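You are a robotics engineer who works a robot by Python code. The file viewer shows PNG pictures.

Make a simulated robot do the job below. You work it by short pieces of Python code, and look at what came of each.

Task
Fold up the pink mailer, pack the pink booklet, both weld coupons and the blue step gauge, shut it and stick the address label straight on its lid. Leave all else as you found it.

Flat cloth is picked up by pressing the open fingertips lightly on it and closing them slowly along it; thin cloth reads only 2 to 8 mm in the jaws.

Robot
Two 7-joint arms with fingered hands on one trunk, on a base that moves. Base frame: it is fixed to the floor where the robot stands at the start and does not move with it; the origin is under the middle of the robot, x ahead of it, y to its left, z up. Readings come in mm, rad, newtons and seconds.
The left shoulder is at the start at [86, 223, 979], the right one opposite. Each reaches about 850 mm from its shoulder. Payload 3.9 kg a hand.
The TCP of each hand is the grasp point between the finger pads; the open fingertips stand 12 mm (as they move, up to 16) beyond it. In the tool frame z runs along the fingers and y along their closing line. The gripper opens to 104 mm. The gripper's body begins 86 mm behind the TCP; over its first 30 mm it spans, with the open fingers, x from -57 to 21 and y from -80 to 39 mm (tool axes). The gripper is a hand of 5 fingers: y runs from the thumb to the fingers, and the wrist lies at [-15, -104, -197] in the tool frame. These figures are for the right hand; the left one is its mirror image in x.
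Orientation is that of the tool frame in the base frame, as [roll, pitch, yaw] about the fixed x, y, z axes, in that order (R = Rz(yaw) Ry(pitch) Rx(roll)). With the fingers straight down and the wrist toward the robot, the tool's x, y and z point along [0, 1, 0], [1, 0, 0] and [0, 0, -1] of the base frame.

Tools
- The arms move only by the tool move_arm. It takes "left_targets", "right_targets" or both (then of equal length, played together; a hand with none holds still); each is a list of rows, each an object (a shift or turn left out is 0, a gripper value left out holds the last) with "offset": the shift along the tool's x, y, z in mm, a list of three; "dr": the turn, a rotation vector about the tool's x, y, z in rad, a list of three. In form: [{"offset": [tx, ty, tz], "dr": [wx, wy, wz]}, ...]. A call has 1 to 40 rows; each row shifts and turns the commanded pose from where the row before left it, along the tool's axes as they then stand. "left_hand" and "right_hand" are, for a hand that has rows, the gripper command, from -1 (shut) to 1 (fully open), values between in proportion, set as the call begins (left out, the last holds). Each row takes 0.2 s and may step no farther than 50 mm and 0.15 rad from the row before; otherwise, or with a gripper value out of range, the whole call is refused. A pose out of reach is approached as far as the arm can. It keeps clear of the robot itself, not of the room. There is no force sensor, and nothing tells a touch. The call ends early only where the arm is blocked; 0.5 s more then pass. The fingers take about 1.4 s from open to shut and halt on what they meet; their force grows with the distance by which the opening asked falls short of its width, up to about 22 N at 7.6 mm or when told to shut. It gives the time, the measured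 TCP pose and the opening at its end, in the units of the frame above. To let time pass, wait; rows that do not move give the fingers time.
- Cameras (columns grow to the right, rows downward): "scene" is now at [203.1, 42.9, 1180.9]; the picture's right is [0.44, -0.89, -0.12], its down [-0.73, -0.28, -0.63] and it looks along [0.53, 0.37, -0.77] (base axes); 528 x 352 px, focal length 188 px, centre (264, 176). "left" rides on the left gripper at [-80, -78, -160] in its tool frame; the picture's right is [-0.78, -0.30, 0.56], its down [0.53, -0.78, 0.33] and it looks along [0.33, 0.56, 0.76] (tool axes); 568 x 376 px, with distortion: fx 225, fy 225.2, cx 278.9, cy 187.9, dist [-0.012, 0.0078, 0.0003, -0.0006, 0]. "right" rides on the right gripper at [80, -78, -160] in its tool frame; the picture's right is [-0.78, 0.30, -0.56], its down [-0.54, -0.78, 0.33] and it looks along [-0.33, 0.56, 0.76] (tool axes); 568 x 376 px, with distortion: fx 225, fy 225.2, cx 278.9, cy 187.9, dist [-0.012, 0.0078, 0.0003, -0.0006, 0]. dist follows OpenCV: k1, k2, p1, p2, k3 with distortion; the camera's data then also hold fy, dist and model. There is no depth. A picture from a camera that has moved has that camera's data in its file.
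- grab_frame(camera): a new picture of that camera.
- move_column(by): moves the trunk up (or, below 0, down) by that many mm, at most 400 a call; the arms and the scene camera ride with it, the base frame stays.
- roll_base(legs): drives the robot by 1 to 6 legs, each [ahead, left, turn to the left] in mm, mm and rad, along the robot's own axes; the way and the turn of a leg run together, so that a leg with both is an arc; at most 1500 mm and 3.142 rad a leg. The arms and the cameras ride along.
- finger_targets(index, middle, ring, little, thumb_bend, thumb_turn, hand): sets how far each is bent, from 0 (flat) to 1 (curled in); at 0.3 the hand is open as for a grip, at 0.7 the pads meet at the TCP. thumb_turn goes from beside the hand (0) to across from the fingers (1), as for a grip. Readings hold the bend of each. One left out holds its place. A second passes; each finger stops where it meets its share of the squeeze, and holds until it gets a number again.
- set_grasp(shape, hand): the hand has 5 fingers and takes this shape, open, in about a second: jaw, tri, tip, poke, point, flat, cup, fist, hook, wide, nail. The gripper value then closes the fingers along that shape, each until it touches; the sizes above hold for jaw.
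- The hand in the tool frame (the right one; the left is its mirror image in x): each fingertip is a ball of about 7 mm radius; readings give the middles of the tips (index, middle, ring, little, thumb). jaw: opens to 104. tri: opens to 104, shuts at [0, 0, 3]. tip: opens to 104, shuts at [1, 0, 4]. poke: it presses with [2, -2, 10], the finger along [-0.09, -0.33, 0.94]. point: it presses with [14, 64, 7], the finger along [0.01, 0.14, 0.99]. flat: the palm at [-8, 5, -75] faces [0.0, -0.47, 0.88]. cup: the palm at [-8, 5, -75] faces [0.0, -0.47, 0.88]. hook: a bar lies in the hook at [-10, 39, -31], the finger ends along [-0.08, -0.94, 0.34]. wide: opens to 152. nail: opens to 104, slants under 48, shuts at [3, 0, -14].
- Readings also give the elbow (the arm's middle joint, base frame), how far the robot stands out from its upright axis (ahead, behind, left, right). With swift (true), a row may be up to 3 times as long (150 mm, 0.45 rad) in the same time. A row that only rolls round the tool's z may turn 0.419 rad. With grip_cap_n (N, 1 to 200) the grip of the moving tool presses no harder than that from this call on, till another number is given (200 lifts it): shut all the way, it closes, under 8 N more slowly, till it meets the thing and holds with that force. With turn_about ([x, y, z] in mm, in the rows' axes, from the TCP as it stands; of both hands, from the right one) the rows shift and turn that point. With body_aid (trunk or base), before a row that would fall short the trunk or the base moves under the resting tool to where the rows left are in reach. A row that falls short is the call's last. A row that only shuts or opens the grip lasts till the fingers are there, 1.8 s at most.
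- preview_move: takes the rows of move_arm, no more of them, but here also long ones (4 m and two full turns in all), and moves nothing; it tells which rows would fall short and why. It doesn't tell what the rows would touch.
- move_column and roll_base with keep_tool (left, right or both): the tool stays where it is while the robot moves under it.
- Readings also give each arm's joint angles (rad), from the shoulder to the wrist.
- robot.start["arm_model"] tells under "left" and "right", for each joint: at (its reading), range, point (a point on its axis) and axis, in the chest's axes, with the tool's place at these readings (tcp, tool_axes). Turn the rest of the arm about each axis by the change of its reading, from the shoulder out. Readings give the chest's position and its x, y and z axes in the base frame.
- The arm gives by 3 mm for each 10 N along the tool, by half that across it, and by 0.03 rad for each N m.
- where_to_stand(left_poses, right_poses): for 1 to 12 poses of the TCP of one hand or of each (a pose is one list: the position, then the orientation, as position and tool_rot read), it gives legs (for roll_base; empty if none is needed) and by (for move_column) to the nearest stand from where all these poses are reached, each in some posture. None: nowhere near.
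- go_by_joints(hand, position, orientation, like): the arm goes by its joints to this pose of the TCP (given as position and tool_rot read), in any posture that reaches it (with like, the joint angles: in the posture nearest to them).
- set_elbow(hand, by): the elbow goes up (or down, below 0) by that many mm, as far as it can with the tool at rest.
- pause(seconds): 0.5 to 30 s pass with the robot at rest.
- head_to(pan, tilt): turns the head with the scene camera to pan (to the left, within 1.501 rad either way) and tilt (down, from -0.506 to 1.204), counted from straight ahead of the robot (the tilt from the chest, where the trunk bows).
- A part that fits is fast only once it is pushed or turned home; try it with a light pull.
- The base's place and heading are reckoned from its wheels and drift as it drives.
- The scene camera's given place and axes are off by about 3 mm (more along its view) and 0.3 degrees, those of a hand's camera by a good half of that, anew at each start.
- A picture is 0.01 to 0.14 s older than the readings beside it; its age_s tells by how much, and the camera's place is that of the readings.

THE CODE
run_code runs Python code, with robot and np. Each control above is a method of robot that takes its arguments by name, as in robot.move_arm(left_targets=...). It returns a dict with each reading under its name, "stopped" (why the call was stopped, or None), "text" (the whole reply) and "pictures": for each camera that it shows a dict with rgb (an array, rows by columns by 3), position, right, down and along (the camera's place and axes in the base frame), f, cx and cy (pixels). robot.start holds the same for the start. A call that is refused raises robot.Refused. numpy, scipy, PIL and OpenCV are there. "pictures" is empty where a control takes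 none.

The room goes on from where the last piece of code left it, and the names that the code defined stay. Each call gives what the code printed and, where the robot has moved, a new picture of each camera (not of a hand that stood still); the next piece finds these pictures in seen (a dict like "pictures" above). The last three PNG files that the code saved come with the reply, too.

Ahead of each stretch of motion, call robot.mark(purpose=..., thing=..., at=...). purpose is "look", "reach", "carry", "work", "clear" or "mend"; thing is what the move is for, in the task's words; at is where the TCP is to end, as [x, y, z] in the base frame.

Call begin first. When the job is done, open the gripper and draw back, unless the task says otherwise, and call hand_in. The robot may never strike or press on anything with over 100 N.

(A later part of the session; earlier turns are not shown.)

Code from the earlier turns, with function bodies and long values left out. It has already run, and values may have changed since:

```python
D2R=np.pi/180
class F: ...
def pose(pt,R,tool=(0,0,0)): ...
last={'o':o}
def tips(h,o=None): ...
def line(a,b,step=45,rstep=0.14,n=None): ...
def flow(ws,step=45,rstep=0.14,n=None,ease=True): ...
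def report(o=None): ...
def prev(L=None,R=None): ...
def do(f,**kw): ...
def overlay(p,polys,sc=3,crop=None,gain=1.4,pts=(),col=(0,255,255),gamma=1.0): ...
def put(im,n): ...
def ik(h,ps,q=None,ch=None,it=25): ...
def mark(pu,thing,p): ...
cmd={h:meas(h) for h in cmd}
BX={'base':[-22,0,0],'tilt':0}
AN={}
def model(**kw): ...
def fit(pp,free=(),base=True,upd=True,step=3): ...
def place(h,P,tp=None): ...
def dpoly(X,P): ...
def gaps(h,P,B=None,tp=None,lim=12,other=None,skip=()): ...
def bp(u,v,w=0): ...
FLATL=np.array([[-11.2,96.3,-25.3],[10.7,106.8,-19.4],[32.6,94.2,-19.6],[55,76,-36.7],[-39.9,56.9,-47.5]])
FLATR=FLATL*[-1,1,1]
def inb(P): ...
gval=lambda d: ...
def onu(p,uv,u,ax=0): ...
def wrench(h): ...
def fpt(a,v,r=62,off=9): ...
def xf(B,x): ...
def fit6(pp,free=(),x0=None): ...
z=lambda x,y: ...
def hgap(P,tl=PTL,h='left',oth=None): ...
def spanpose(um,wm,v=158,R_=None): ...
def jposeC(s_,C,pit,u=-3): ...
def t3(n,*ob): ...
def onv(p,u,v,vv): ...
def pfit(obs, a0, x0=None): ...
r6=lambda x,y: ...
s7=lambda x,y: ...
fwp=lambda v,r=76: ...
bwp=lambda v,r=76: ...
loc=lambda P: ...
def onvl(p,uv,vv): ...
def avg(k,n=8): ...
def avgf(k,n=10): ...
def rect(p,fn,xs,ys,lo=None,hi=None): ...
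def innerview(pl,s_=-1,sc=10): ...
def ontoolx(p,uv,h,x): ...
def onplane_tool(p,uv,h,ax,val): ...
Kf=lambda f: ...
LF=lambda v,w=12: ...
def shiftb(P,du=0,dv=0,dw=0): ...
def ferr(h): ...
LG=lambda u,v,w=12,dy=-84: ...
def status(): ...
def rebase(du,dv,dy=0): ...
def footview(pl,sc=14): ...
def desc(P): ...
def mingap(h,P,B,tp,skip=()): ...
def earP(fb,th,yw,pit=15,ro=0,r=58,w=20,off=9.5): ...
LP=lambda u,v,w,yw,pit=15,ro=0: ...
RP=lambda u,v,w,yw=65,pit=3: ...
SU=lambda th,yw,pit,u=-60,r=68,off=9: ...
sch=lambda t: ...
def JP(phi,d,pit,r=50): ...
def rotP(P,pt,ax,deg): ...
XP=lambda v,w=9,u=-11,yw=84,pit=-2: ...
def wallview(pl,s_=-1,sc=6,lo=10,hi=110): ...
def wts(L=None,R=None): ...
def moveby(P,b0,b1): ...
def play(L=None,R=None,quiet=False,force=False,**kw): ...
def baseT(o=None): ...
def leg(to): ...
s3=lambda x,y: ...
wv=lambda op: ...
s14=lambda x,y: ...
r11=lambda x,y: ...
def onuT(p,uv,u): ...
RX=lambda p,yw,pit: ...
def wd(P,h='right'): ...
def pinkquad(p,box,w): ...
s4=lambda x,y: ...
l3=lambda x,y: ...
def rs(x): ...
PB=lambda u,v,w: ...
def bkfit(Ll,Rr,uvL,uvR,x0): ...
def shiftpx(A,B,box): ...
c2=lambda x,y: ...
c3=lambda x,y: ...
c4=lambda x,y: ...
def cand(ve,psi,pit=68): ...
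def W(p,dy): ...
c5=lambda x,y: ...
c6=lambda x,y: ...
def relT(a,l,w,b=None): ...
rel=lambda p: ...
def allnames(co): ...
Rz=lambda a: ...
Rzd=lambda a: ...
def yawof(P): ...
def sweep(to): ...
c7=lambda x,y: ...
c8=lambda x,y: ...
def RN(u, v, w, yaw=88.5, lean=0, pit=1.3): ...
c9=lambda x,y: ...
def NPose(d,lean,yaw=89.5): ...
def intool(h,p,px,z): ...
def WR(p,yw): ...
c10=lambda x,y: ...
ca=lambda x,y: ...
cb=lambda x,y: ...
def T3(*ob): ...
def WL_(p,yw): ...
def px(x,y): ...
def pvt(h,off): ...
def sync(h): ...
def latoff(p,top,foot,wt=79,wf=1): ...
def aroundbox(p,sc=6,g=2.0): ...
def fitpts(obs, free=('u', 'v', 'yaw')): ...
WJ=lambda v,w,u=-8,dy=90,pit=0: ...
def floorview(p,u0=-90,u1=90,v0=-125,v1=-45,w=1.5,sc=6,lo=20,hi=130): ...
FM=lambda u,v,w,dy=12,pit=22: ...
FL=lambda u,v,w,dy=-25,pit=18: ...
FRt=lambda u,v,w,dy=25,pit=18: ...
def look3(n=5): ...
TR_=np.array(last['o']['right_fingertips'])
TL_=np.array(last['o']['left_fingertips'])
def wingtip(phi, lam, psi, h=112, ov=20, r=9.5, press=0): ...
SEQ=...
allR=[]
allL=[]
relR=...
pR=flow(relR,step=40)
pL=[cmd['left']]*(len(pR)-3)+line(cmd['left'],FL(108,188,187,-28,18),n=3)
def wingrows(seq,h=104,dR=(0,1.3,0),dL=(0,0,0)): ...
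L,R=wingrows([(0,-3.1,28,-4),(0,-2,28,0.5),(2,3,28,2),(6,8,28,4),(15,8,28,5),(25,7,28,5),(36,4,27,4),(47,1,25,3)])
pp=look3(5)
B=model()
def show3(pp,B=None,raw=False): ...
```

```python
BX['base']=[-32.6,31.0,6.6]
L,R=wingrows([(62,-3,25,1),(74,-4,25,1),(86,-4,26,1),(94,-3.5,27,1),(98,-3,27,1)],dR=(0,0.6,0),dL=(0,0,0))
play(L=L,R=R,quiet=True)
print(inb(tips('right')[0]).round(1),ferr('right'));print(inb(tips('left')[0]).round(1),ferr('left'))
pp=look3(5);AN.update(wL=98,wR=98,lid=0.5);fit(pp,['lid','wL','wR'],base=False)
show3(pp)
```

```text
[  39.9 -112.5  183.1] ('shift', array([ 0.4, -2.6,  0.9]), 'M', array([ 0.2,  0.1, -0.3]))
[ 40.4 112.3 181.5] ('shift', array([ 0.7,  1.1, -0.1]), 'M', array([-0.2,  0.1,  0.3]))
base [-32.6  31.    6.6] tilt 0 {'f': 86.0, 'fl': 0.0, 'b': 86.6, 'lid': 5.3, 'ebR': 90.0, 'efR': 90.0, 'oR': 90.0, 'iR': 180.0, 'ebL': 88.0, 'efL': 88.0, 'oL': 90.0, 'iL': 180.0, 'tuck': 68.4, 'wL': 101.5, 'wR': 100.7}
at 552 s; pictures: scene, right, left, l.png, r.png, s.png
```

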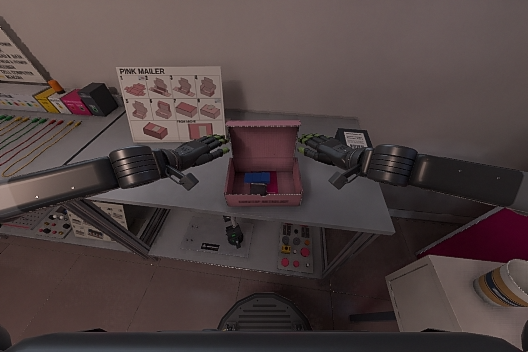

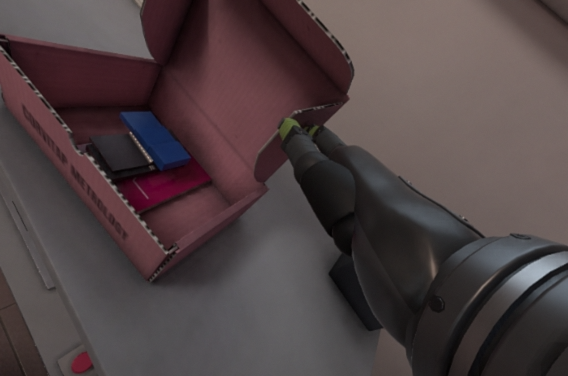

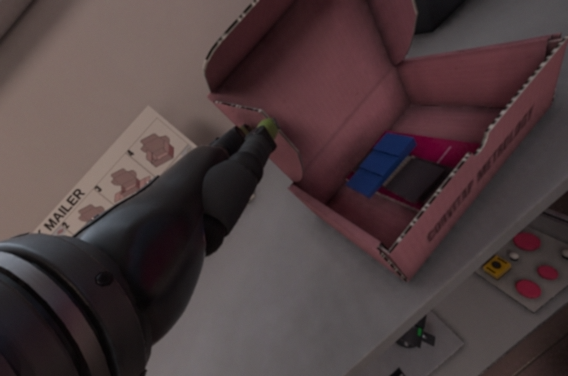

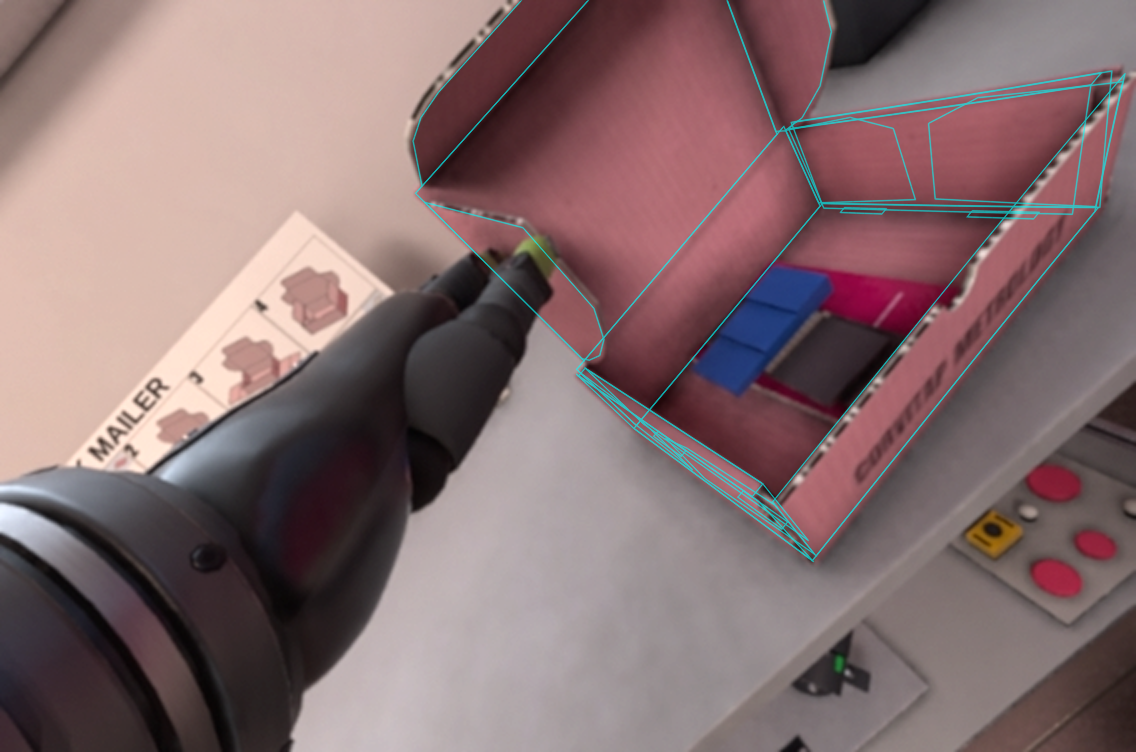

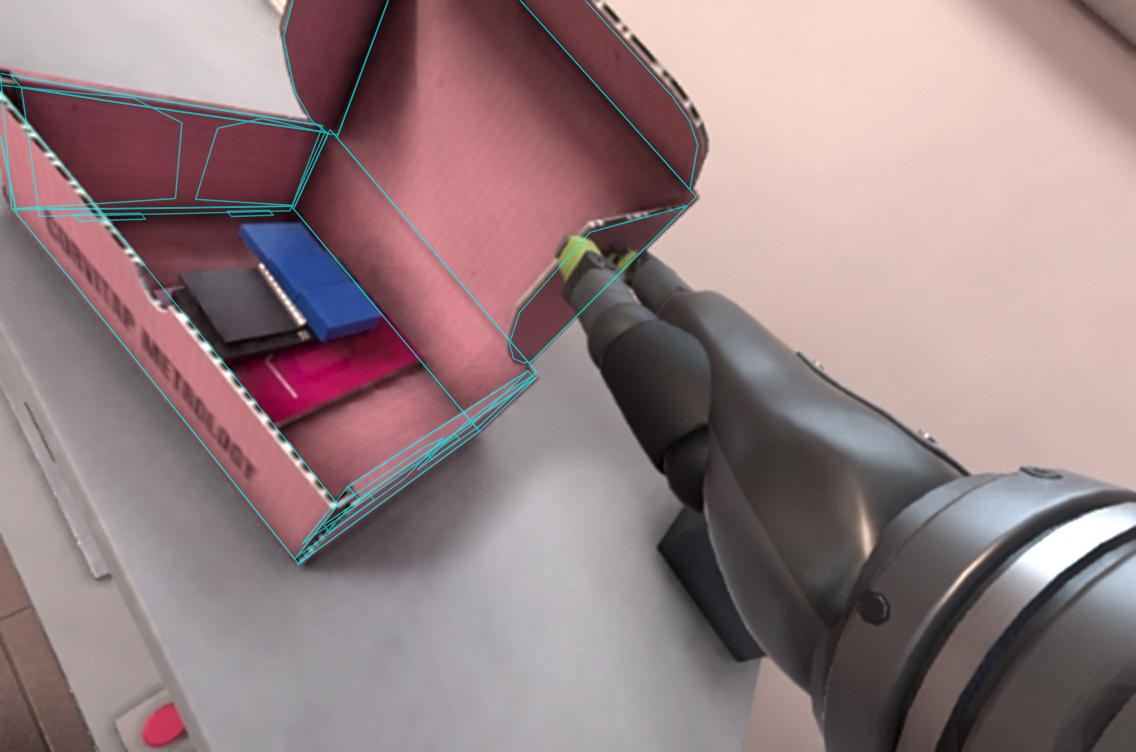

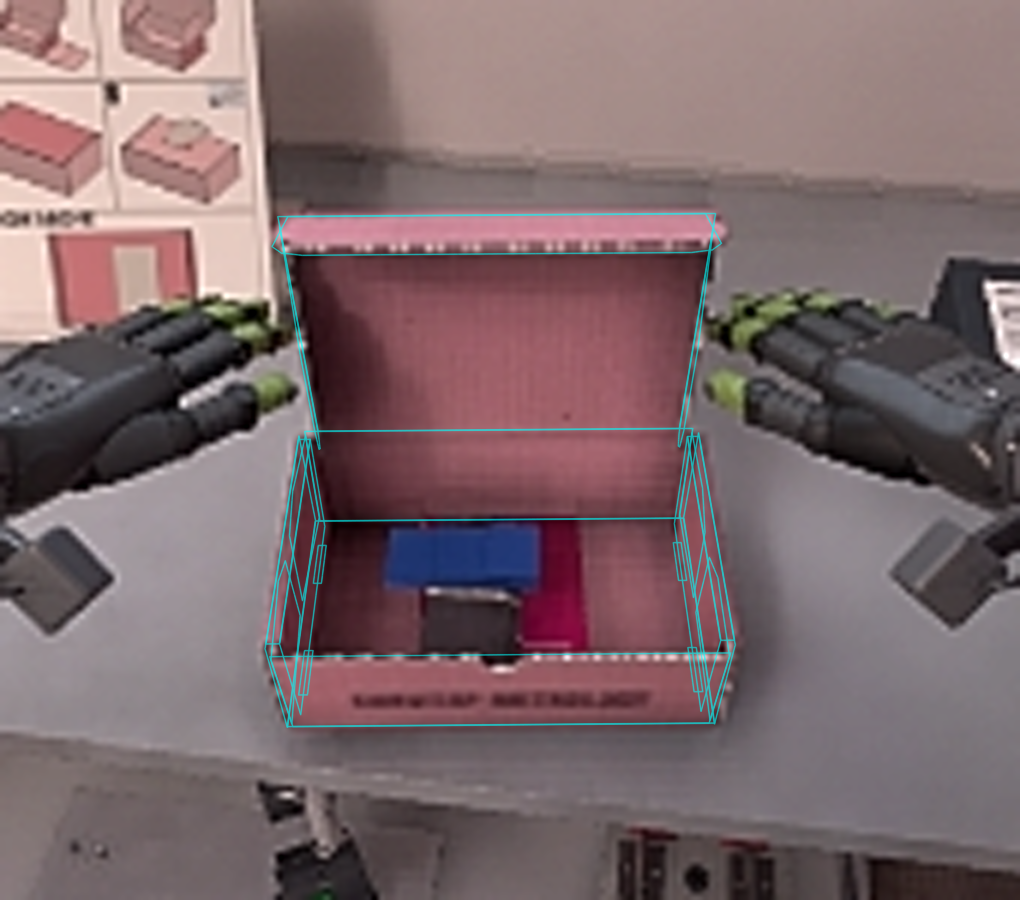

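```python
tR=inb(cmd['right'][0]+cmd['right'][1]@FLATR[0]);tL=inb(cmd['left'][0]+cmd['left'][1]@FLATL[0]);print(tR,tL)
def swing(t,deg):
    x,z=t[0]-82,t[2]-76;c,s=np.cos(deg*D2R),np.sin(deg*D2R);return 82+x*c-z*s,t[1],76+x*s+z*c
L=[];R=[]
for dl in(5,13,22,31,40,48,54):
    psi=27+dl/54*9
    R.append(FRt(*swing(tR,dl),psi,18));L.append(FL(*swing(tL,dl),-psi,18))
Bq=model(lid=5.3+54)
print(np.round(swing(tR,54)),gaps('right',R[-1],Bq,FLATR,22),gaps('left',L[-1],Bq,FLATL,22))
mark('work','pink mailer lid, wings into the box',R[-1])
play(L=L,R=R,quiet=True)
print(inb(tips('right')[0]).round(1),ferr('right'));print(inb(tips('left')[0]).round(1),ferr('left'))
pp=look3(5);AN.update(lid=55);fit(pp,['lid','tuck'],base=False)
show3(pp)
```

```text
[  38.8 -109.1  182.4] [ 38.8 109.7 182.4]
[ -29. -109.  104.] ['tuck-t2 13', 'wR-i3 1', 'oR-m3 18', 'sR-m3 18', 'iR-m3 19'] ['tuck-t2 14', 'wL-i3 2', 'oL-m3 18', 'sL-m3 18', 'iL-m3 19']
[ -30.3 -110.   100.7] ('shift', array([ 0.3, -0.2,  1. ]), 'M', array([-0. ,  0.1,  0.1]))
[-30.7 111.4 102.2] ('shift', array([-0.3,  2. , -1.2]), 'M', array([-0.1,  0.1, -0.1]))
base [-32.6  31.    6.6] tilt 0 {'f': 86.0, 'fl': 0.0, 'b': 86.6, 'lid': 7.4, 'ebR': 90.0, 'efR': 90.0, 'oR': 90.0, 'iR': 180.0, 'ebL': 88.0, 'efL': 88.0, 'oL': 90.0, 'iL': 180.0, 'tuck': 66.3, 'wL': 101.5, 'wR': 100.7}
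at 554 s; pictures: scene, right, left, l.png, r.png, s.png
```

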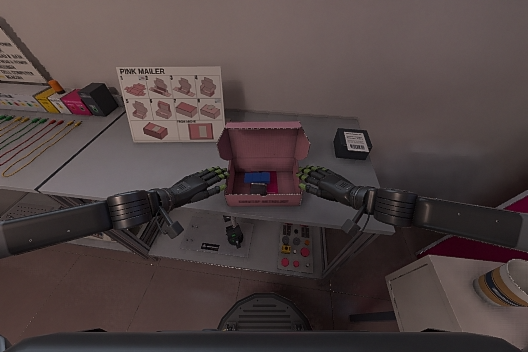

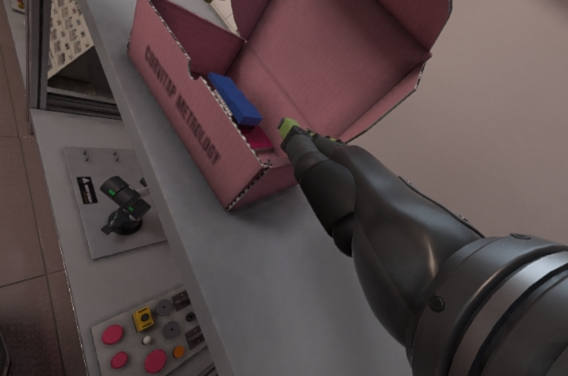

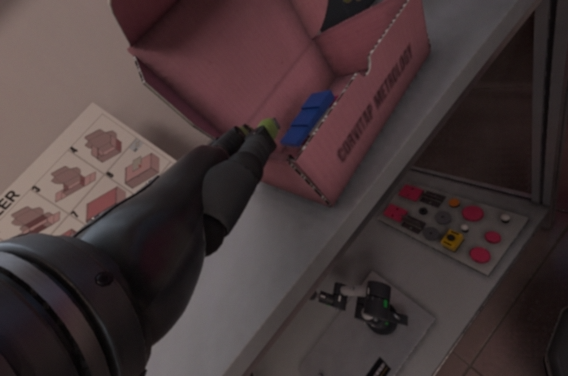

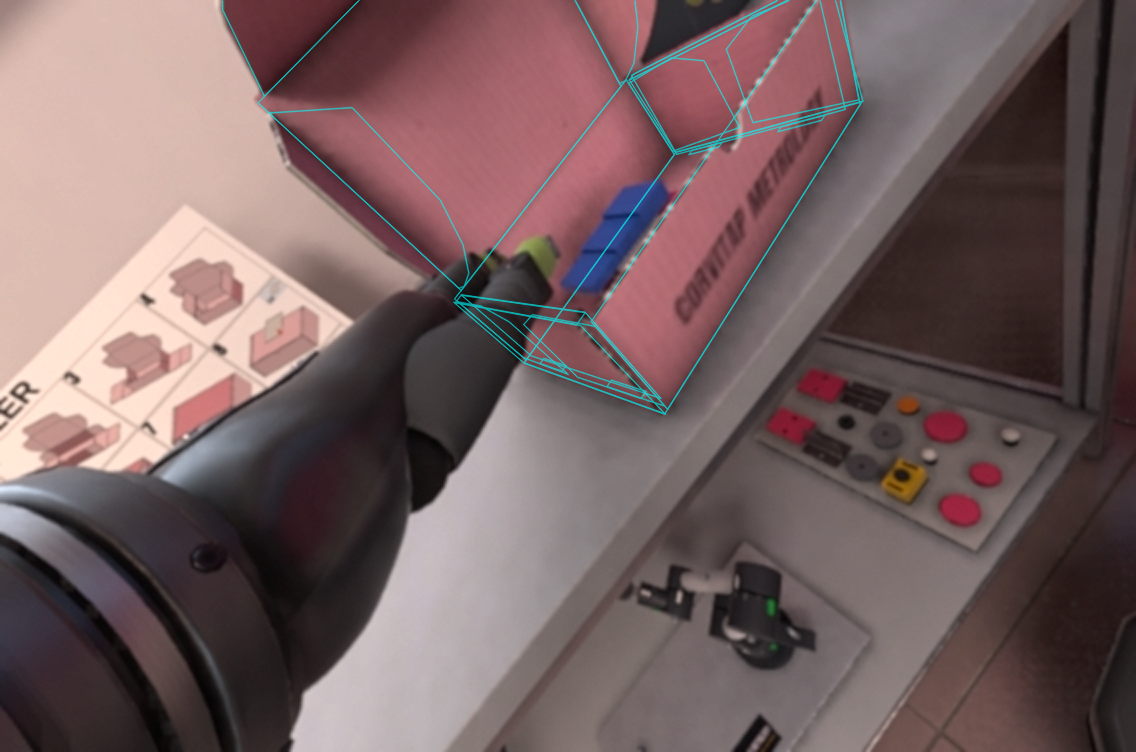

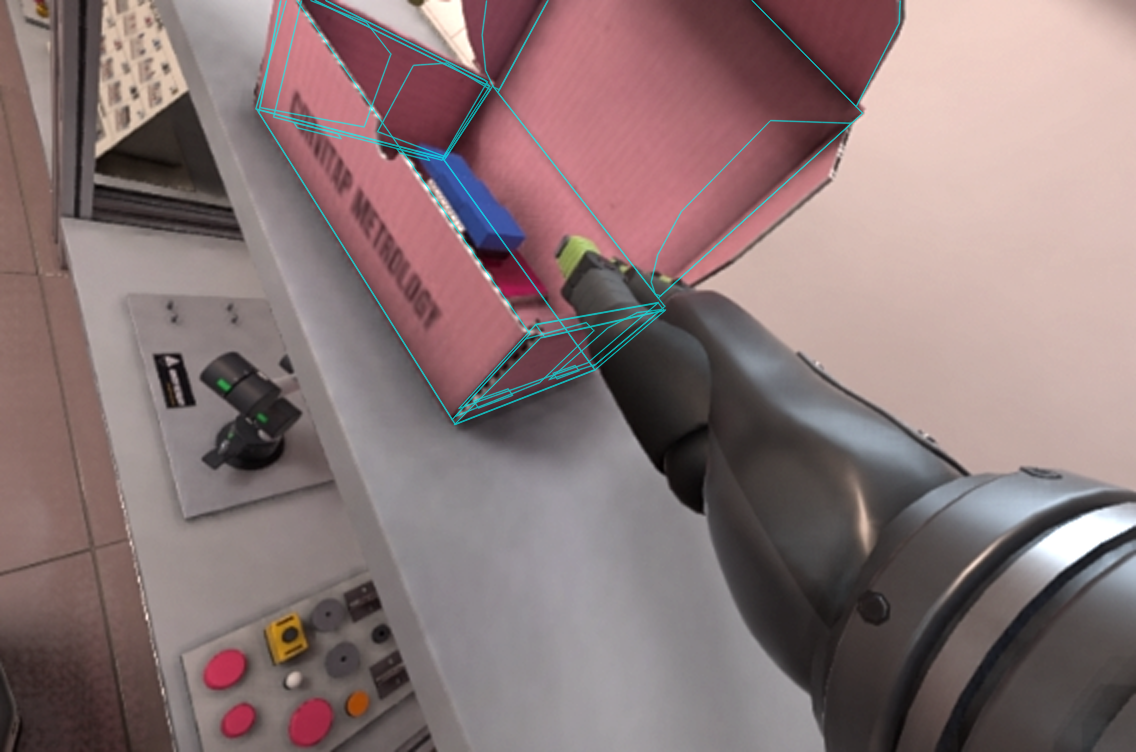

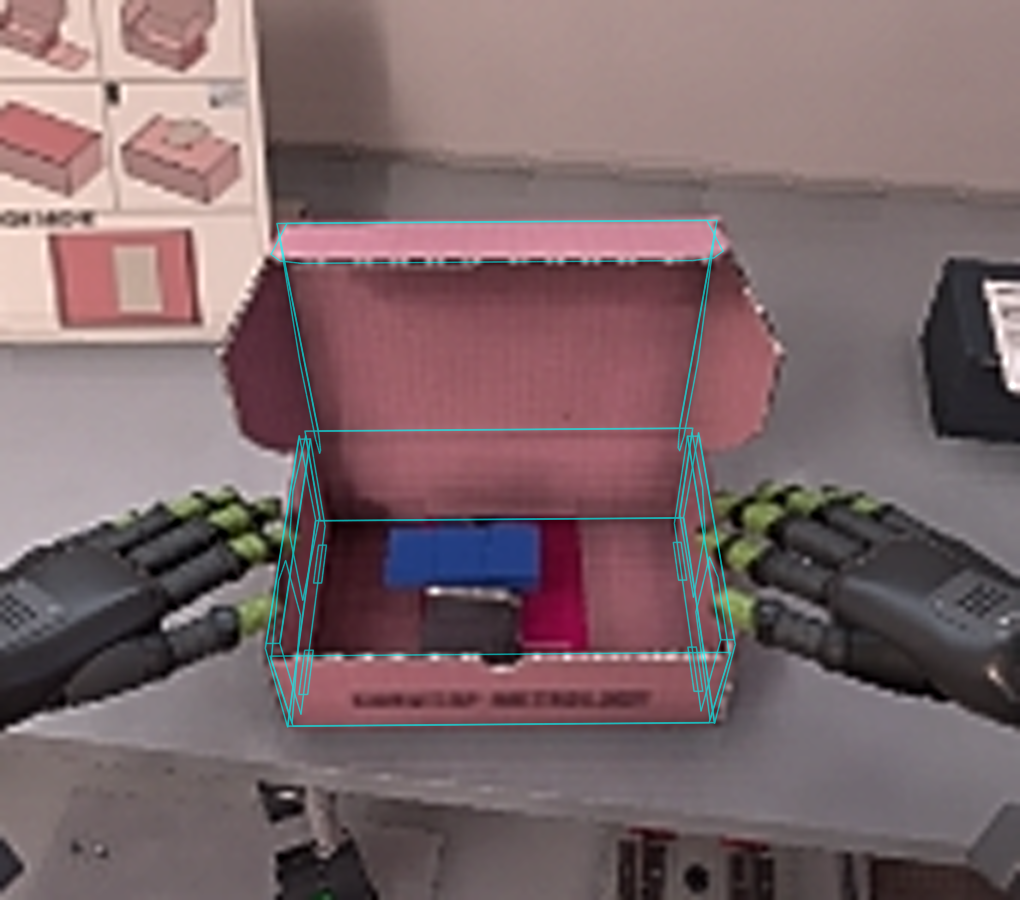

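```python
AN.update(wL=62,wR=62);fit(pp,['lid','wL','wR'])
BX['base']=[-32.6,31.0,6.6];by=6.6
TRI63=np.array([[-9.9,32,3.6],[8.5,31.4,4.3],[24.6,-7,-54.7],[37.1,-7.9,-61.9],[-0.3,-31.9,4.0]])
def lidax(lam):
    l=lam*D2R;return np.array([-np.sin(l),0,np.cos(l)]),np.array([-np.cos(l),0,-np.sin(l)])
def corner(lam,h,d,v,beta=19,gam=10,tool=TRI63[4]):
    eh,ed=lidax(lam);_,ed2=lidax(lam+gam);ev=np.array([0,-1.,0]);b=beta*D2R
    y=np.sin(b)*ev-np.cos(b)*ed2;z=np.cos(b)*ev+np.sin(b)*ed2;Rm=Rz(by*D2R)@np.c_[np.cross(y,z),y,z]
    q=np.array([82,0,76.])+h*eh+d*ed+[0,v,0];return pose(bp(*q),Rm,tool)
def inl(X,lam):
    eh,ed=lidax(lam);q=inb(X)-[82,0,76];return np.array([q@eh,q@ed,q[...,1]]).T.round(1)
B=model()
CL0=corner(3,102,34,170)
wsL=[cmd['left'],FL(-25,165,135,-42,18),CL0]
pL=flow(wsL,step=42,rstep=0.145)
wsR=[cmd['right'],FRt(-22,-148,135,32,18),FRt(15,-160,168,27,18),FRt(42,-148,179,25,18)]
pR=[cmd['right']]*0+flow(wsR,n=len(pL))
print(len(pL))
for a,b in zip(pR,pL): print(inb(a[0]+a[1]@FLATR[0]).round(0),mingap('right',a,B,FLATR),'|',inb(b[0]).round(0),mingap('left',b,B,FLATL),wd(b,'left'))
seqL=[]
for phi,lam,d,v in[(62,3,36,138),(75,2,41,128),(88,2,44,119),(99,2,44.8,110.5),(99,20,52,110.5),(99,40,52,110.5),(99,54,52,110.5)]:
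    P=corner(lam,102,d,v);seqL.append(P);Bq=model(lid=lam+3.4,wL=phi,wR=phi)
    print(phi,lam,inl(TRI63@P[1].T+P[0],lam)[[0,1,4]].tolist(),gaps('left',P,Bq,TRI63,20),wd(P,'left'))
print([q.round(1).tolist() for q,e,_ in ik('left',pL+flow([pL[-1]]+seqL))][len(pL)-1::4])
o=prev(pL+flow([pL[-1]]+seqL),pR)
```

```text
base [-33.   30.7   6.7] tilt 0 {'f': 86.0, 'fl': 0.0, 'b': 86.6, 'lid': 7.6, 'ebR': 90.0, 'efR': 90.0, 'oR': 90.0, 'iR': 180.0, 'ebL': 88.0, 'efL': 88.0, 'oL': 90.0, 'iL': 180.0, 'tuck': 66.3, 'wL': 69.4, 'wR': 70.3}
14
[ -30. -116.  107.] (23, 'sR-m3') | [-87. 193.  61.] (25, 'wL-m3') 308
[ -29. -126.  114.] (25, 'wR-m3') | [-81. 227.  77.] (36, 'wL-m3') 325
[ -28. -135.  120.] (24, 'wR-m3') | [-77. 229.  90.] (38, 'wL-m3') 341
[ -26. -142.  126.] (24, 'wR-m3') | [-72. 228. 103.] (39, 'wL-i3') 361
[ -23. -147.  133.] (25, 'wR-m3') | [-64. 227. 115.] (39, 'wL-i3') 382
[ -19. -150.  140.] (25, 'wR-m3') | [-54. 225. 126.] (42, 'wL-i3') 405
[ -12. -152.  147.] (25, 'wR-i3') | [-43. 222. 137.] (48, 'wL-i3') 428
[  -4. -155.  155.] (21, 'wR-i3') | [-30. 217. 147.] (55, 'wL-i3') 450
[   5. -157.  161.] (19, 'wR-i3') | [-15. 211. 157.] (62, 'wL-i3') 473
[  13. -160.  167.] (21, 'wR-i3') | [  2. 204. 165.] (67, 'wL-i3') 495
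[  21. -160.  171.] (23, 'wR-i3') | [ 20. 195. 172.] (71, 'lid-i3') 517
[  29. -156.  175.] (22, 'wR-i3') | [ 40. 184. 177.] (79, 'wL-i3') 538
[  38. -151.  178.] (20, 'wR-t2') | [ 62. 171. 181.] (91, 'lid-t2') 560
[  42. -148.  179.] (14, 'wR-t2') | [ 73. 163. 183.] (94, 'lid-t2') 570
62 3 [[122.0, -22.0, 117.6], [103.7, -24.4, 117.1], [102.0, 36.0, 138.0]] ['lid-i3 16', 'wL-t2 1'] 560
75 2 [[122.0, -17.0, 107.6], [103.7, -19.4, 107.1], [102.0, 41.0, 128.0]] ['lid-i3 10', 'wL-t2 0'] 555
88 2 [[122.0, -14.0, 98.6], [103.7, -16.4, 98.1], [102.0, 44.0, 119.0]] ['lid-i3 7', 'wL-t2 1'] 550
99 2 [[122.0, -13.2, 90.1], [103.7, -15.6, 89.6], [102.0, 44.8, 110.5]] ['lid-i3 6', 'wL-t2 1'] 548
99 20 [[122.0, -6.0, 90.1], [103.7, -8.4, 89.6], [102.0, 52.0, 110.5]] ['lid-i3 -1', 'wL-t2 2'] 527
99 40 [[122.0, -6.0, 90.1], [103.7, -8.4, 89.6], [102.0, 52.0, 110.5]] ['lid-i3 -1', 'wL-t2 2'] 525
99 54 [[122.0, -6.0, 90.1], [103.7, -8.4, 89.6], [102.0, 52.0, 110.5]] ['lid-i3 -1', 'efL-t2 12', 'wL-t2 2', 'oL-t2 12', 'sL-t2 11', 'iL-t2 11'] 531
[[0.8, 0.5, -0.3, 1.0, 2.2, -1.3, -0.1], [0.6, 0.3, -0.1, 1.3, 2.0, -1.3, -0.2], [0.5, 0.2, 0.0, 1.3, 2.0, -1.4, -0.7]]
every row is in reach
left fingertips at the last pose, as now bent (base frame): [[427.0, 253.0, 1100.0], [453.0, 256.0, 1096.0], [464.0, 271.0, 1081.0], [465.0, 289.0, 1052.0], [378.0, 265.0, 1085.0]]
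right fingertips at the last pose, as now bent (base frame): [[563.0, 48.0, 1059.0], [588.0, 45.0, 1060.0], [599.0, 23.0, 1061.0], [601.0, -8.0, 1066.0], [512.0, 32.0, 1071.0]]
at 554 s; pictures: scene
```

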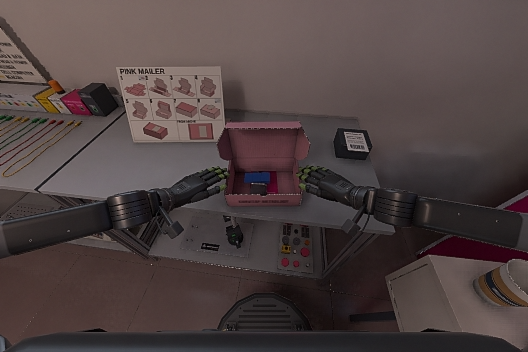

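```python
CL0=corner(4,102,36,166)
wsL=[cmd['left'],FL(-20,150,135,-44,18),CL0]
pL=flow(wsL,step=42,rstep=0.145)
wsR=[cmd['right'],FRt(-22,-142,135,32,18),FRt(12,-152,168,27,18),FRt(38,-142,178,25,18)]
pR=flow(wsR,n=len(pL))
print(min(mingap('left',b,B,FLATL) for b in pL),min(mingap('right',a,B,FLATR) for a in pR))
mark('mend','wings of the pink mailer lid',CL0)
play(L=pL,R=pR,quiet=True)
do('set_grasp',shape='tri',hand='left')
report();print(last['o']['left_fingertips'])
print(inb(tips('right')[0]).round(1),ferr('right'));print(inl(tips('left'),4),ferr('left'))
pp=look3(5);fit(pp,['lid','wL','wR'],upd=False)
show3(pp)
```

```text
(19, 'wL-i3') (12, 'wR-i3')
left tcp [ 20.3 196.7 183.6] err [ 2.1 -0.6  1.1] rot err 0.006 w 97.4 elbow [-334.9  424.8  204. ] q [0.969, 0.719, -0.993, 1.03, 2.834, -1.075, -0.4]
right tcp [ -40.8 -159.3  123.6] err [ 3.2 -0.1 -0.5] rot err 0.004 w 0.4 elbow [-308.4 -524.9  316.4] q [1.407, 1.183, -1.607, 2.229, 0.634, -0.747, 0.993]
t 558.6 stopped None []
[[-9.3, 60.3, 2.7], [9.4, 62.0, 4.6], [25.2, -6.8, -52.3], [37.0, -8.7, -55.7], [-10.1, -52.2, 3.2]]
[  40.9 -142.7  173.3] ('shift', array([ 3.1, -0.5, -0.5]), 'M', array([ 0.1, -0. ,  0.1]))
[[126.9 -50.7 136.2]
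 [108.7 -54.9 133.8]
 [ 84.9 -12.1 210.1]
 [ 73.2 -13.4 213.9]
 [109.4  54.2 172.8]] ('shift', array([ 2. , -0.8,  1.1]), 'M', array([-0.1,  0.1, -0.1]))
base [-33.1  32.3   6.6] tilt 0 {'f': 86.0, 'fl': 0.0, 'b': 86.6, 'lid': 7.8, 'ebR': 90.0, 'efR': 90.0, 'oR': 90.0, 'iR': 180.0, 'ebL': 88.0, 'efL': 88.0, 'oL': 90.0, 'iL': 180.0, 'tuck': 66.3, 'wL': 73.0, 'wR': 67.1}
at 559 s; pictures: scene, right, left, l.png, r.png, s.png
```

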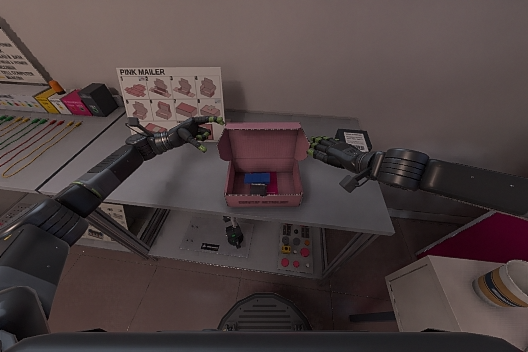

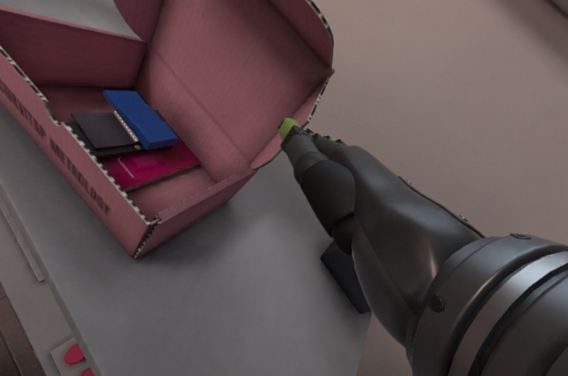

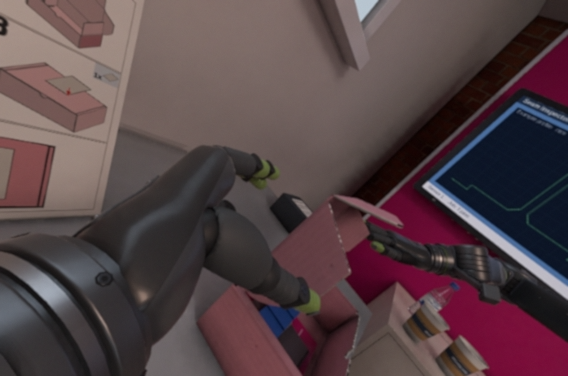

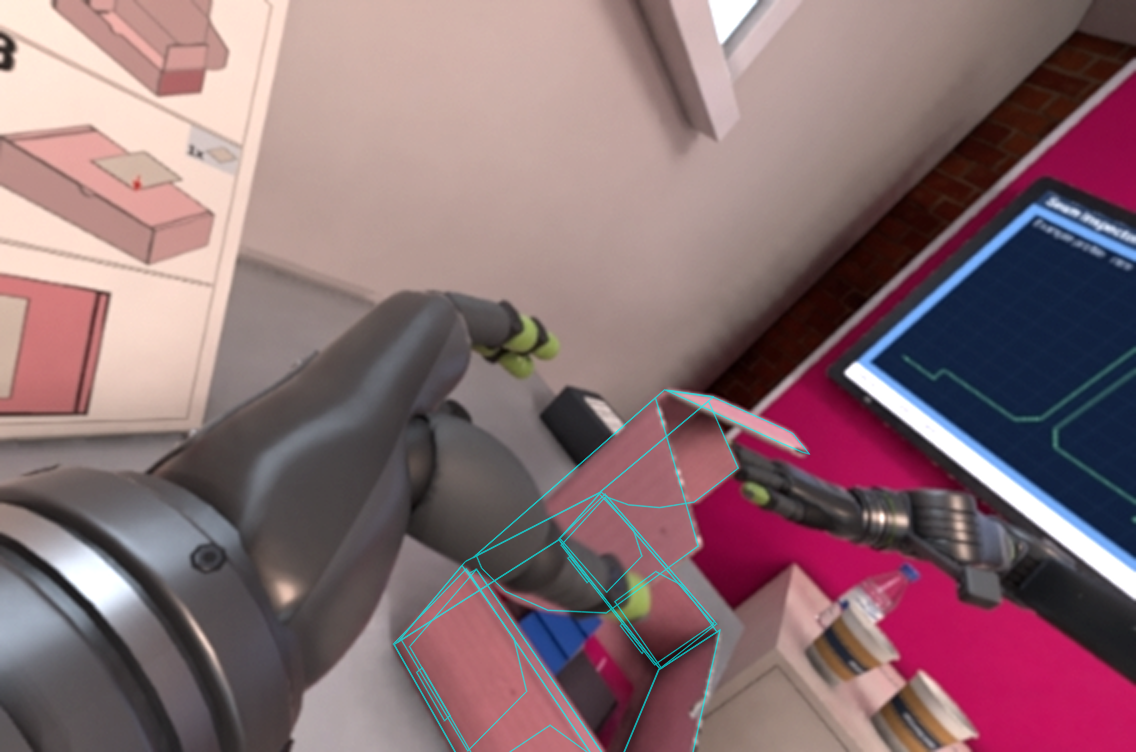

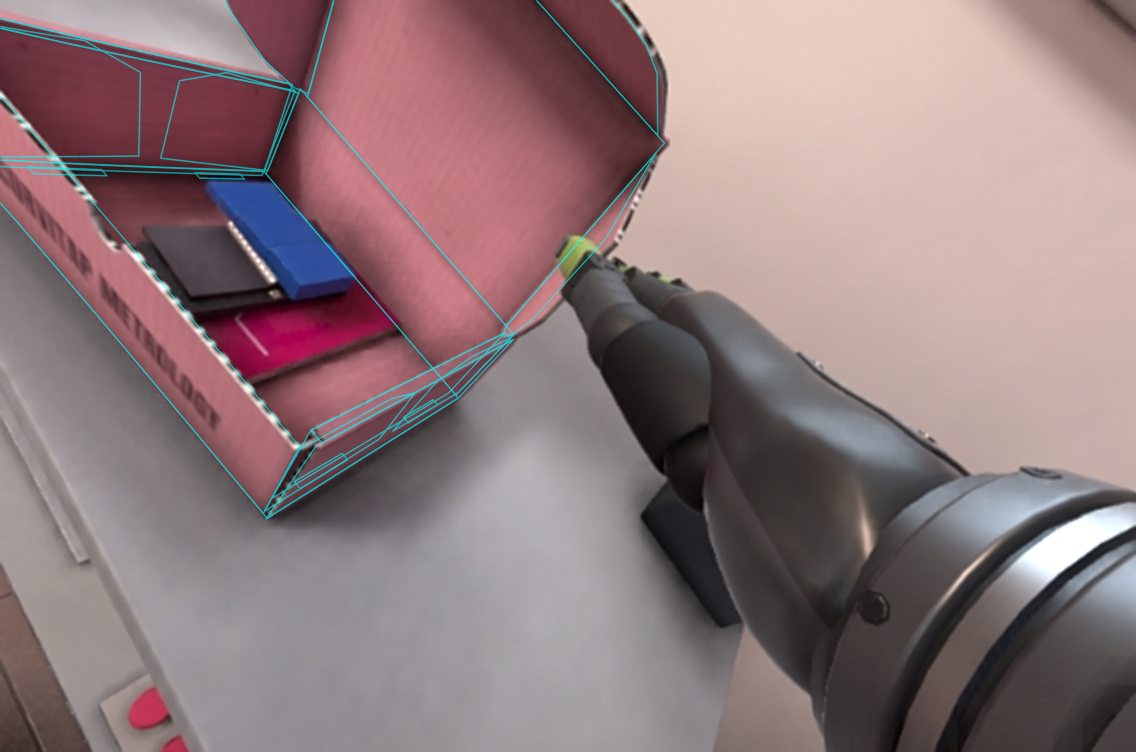

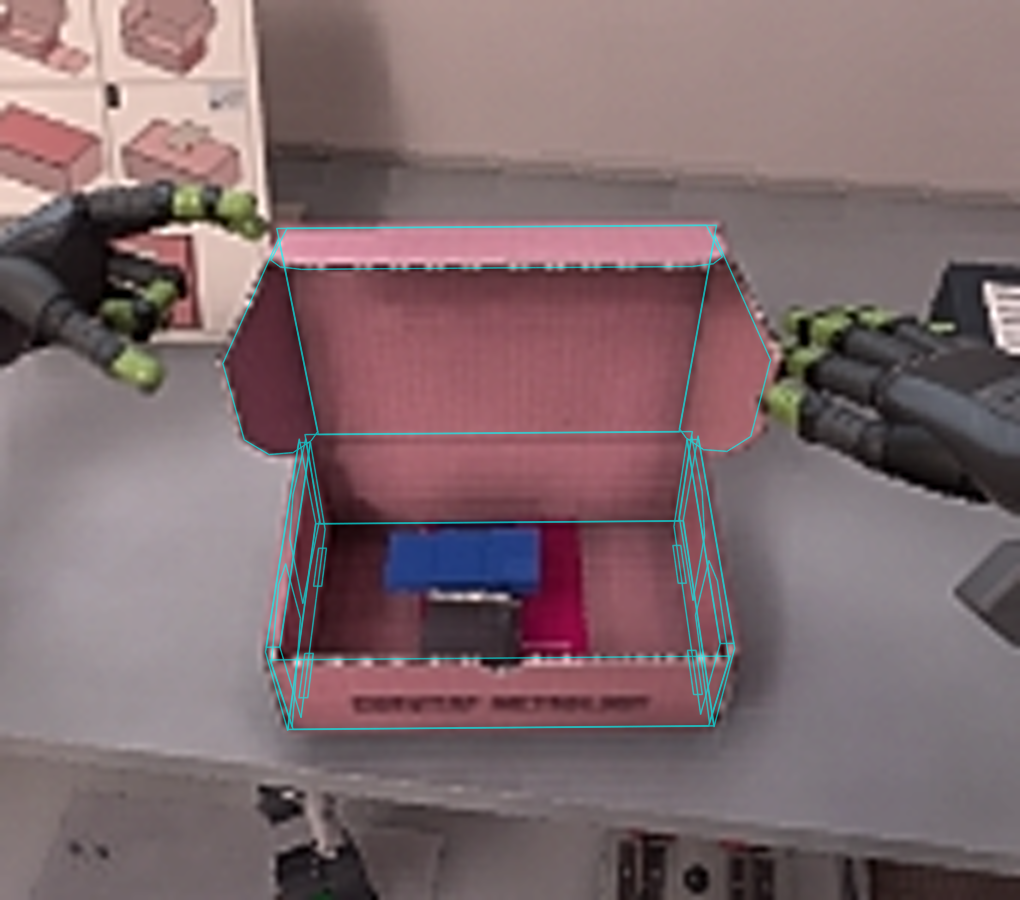

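```python
o=last['o'];print(o['right_fingertips'],o['right_bend'],o['right_shape'],o['right_width'])
TRI60=np.array([[-9.9,30.5,3.6],[8.5,30,4.3],[24.6,-7,-54.7],[37.1,-7.9,-61.9],[-0.3,-30.4,4.0]])
cl=lambda lam,d,v,**k:corner(lam,102,d,v,tool=TRI60[4],**k)
inL=[cl(4,37,154),cl(4,39,143),cl(3.5,40,134),cl(3,41.5,126),cl(2.5,43,118),cl(2,44,112),cl(2,44,110.5)]
swL=[cl(l,d,110.5) for l,d in((5,48),(12,51),(20,51),(28,51),(36,51),(44,51),(50,51),(54,51))]
o=prev(inL+swL)
for (q,e,pts) in ik('left',inL+swL)[::3]: print(q.round(2),round(e,1),inb(pts[3]).round(0),inb(pts[5]).round(0))
```

```text
[[10.9, 94.8, -21.3], [-11.4, 106.0, -19.5], [-32.4, 96.1, -23.6], [-53.2, 75.5, -35.3], [40.7, 55.9, -47.1]] [0.01, 0.0, 0.0, 0.0, 0.7, 0.0] flat 0.4
every row is in reach
left fingertips at the last pose, as now bent (base frame): [[419.0, 233.0, 1058.0], [433.0, 240.0, 1050.0], [393.0, 306.0, 1003.0], [400.0, 317.0, 1000.0], [364.0, 250.0, 954.0]]
[ 0.8  0.7 -0.7  1.1  2.6 -1.1 -0.3] 0.0 [-263.  406.  173.] [ 37. 368. 159.]
[ 0.7  0.5 -0.3  1.1  2.2 -1.2 -0.1] 0.0 [-267.  360.  130.] [ 34. 340. 160.]
[ 0.7  0.4 -0.2  1.2  2.  -1.2  0. ] 0.0 [-266.  332.  115.] [ 33. 325. 160.]
[ 0.5  0.3 -0.1  1.3  2.  -1.3 -0.3] 0.0 [-295.  314.   85.] [  3. 325. 139.]
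[ 0.5  0.2  0.   1.3  2.  -1.4 -0.8] 0.0 [-315.  295.   66.] [-16. 325. 101.]
at 561 s; pictures: scene
```

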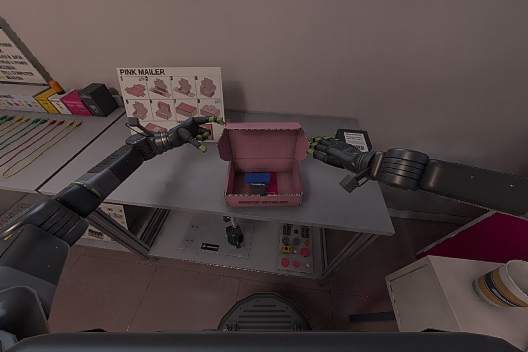

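```python
def rw(phi,lam,psi,press=1,ov=24,h=104):
    u,v,w=wingtip(phi,lam,psi,h=h,ov=ov,press=press);return FRt(u-1,-v+0.6,w+2,psi,18)
inR=[FRt(37,-141,179,25,18),FRt(36,-138,179,25,18),rw(70,4,25,0),rw(79,3,25),rw(88,2.5,26),rw(95,2,27),rw(97,2,27)]
print([inb(a[0]+a[1]@FLATR[0]).round(0).tolist() for a in inR])
mark('mend','wings of the pink mailer lid',inL[-1])
play(L=inL,R=inR,left_hand=gval(60),quiet=True)
report();print(last['o']['left_fingertips'])
print(inl(tips('right')[0],3),ferr('right'));print(inl(tips('left'),3),ferr('left'))
pp=look3(5);AN.update(wL=99,wR=99);fit(pp,['lid','wL','wR'],base=False)
show3(pp)
```

```text
[[37.0, -141.0, 179.0], [36.0, -138.0, 179.0], [35.0, -131.0, 179.0], [34.0, -124.0, 180.0], [33.0, -117.0, 180.0], [33.0, -112.0, 180.0], [33.0, -110.0, 180.0]]
left tcp [ 19.1 141.8 181.5] err [ 0.2 -0.2 -0.8] rot err 0.004 w 43.9 elbow [-339.5  397.4  172. ] q [0.841, 0.627, -0.792, 1.171, 2.58, -0.951, -0.236]
right tcp [ -49.4 -130.8  125.8] err [ 1.6 -0.1 -0.7] rot err 0.011 w 95.9 elbow [-291.1 -509.7  318.7] q [1.429, 1.11, -1.627, 2.248, 0.597, -0.803, 1.059]
t 563.1 stopped None ["left joints allow a turn about the tool's z of: [0.873, -2.094]", "right joints allow a turn about the tool's z of: [2.094, -0.349]"]
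[[-9.3, 30.2, 4.1], [9.1, 28.9, 4.1], [25.8, -6.9, -56.3], [35.4, -8.3, -62.4], [-0.1, -30.3, 2.6]]
[ 104.3   43.2 -110.6] ('shift', array([ 1.6, -0.3, -0.7]), 'M', array([ 0.1,  0.1, -0.3]))
[[119.7 -13.2  90.5]
 [101.3 -14.8  90.9]
 [ 82.7  -3.1 159.7]
 [ 73.3  -5.2 165.9]
 [101.9  41.5 111.5]] ('shift', array([ 0.2, -0.2, -0.8]), 'M', array([0. , 0.1, 0.1]))
base [-32.6  31.    6.6] tilt 0 {'f': 86.0, 'fl': 0.0, 'b': 86.6, 'lid': 6.1, 'ebR': 90.0, 'efR': 90.0, 'oR': 90.0, 'iR': 180.0, 'ebL': 88.0, 'efL': 88.0, 'oL': 90.0, 'iL': 180.0, 'tuck': 66.3, 'wL': 101.8, 'wR': 102.0}
at 563 s; pictures: scene, right, left, l.png, r.png, s.png
```

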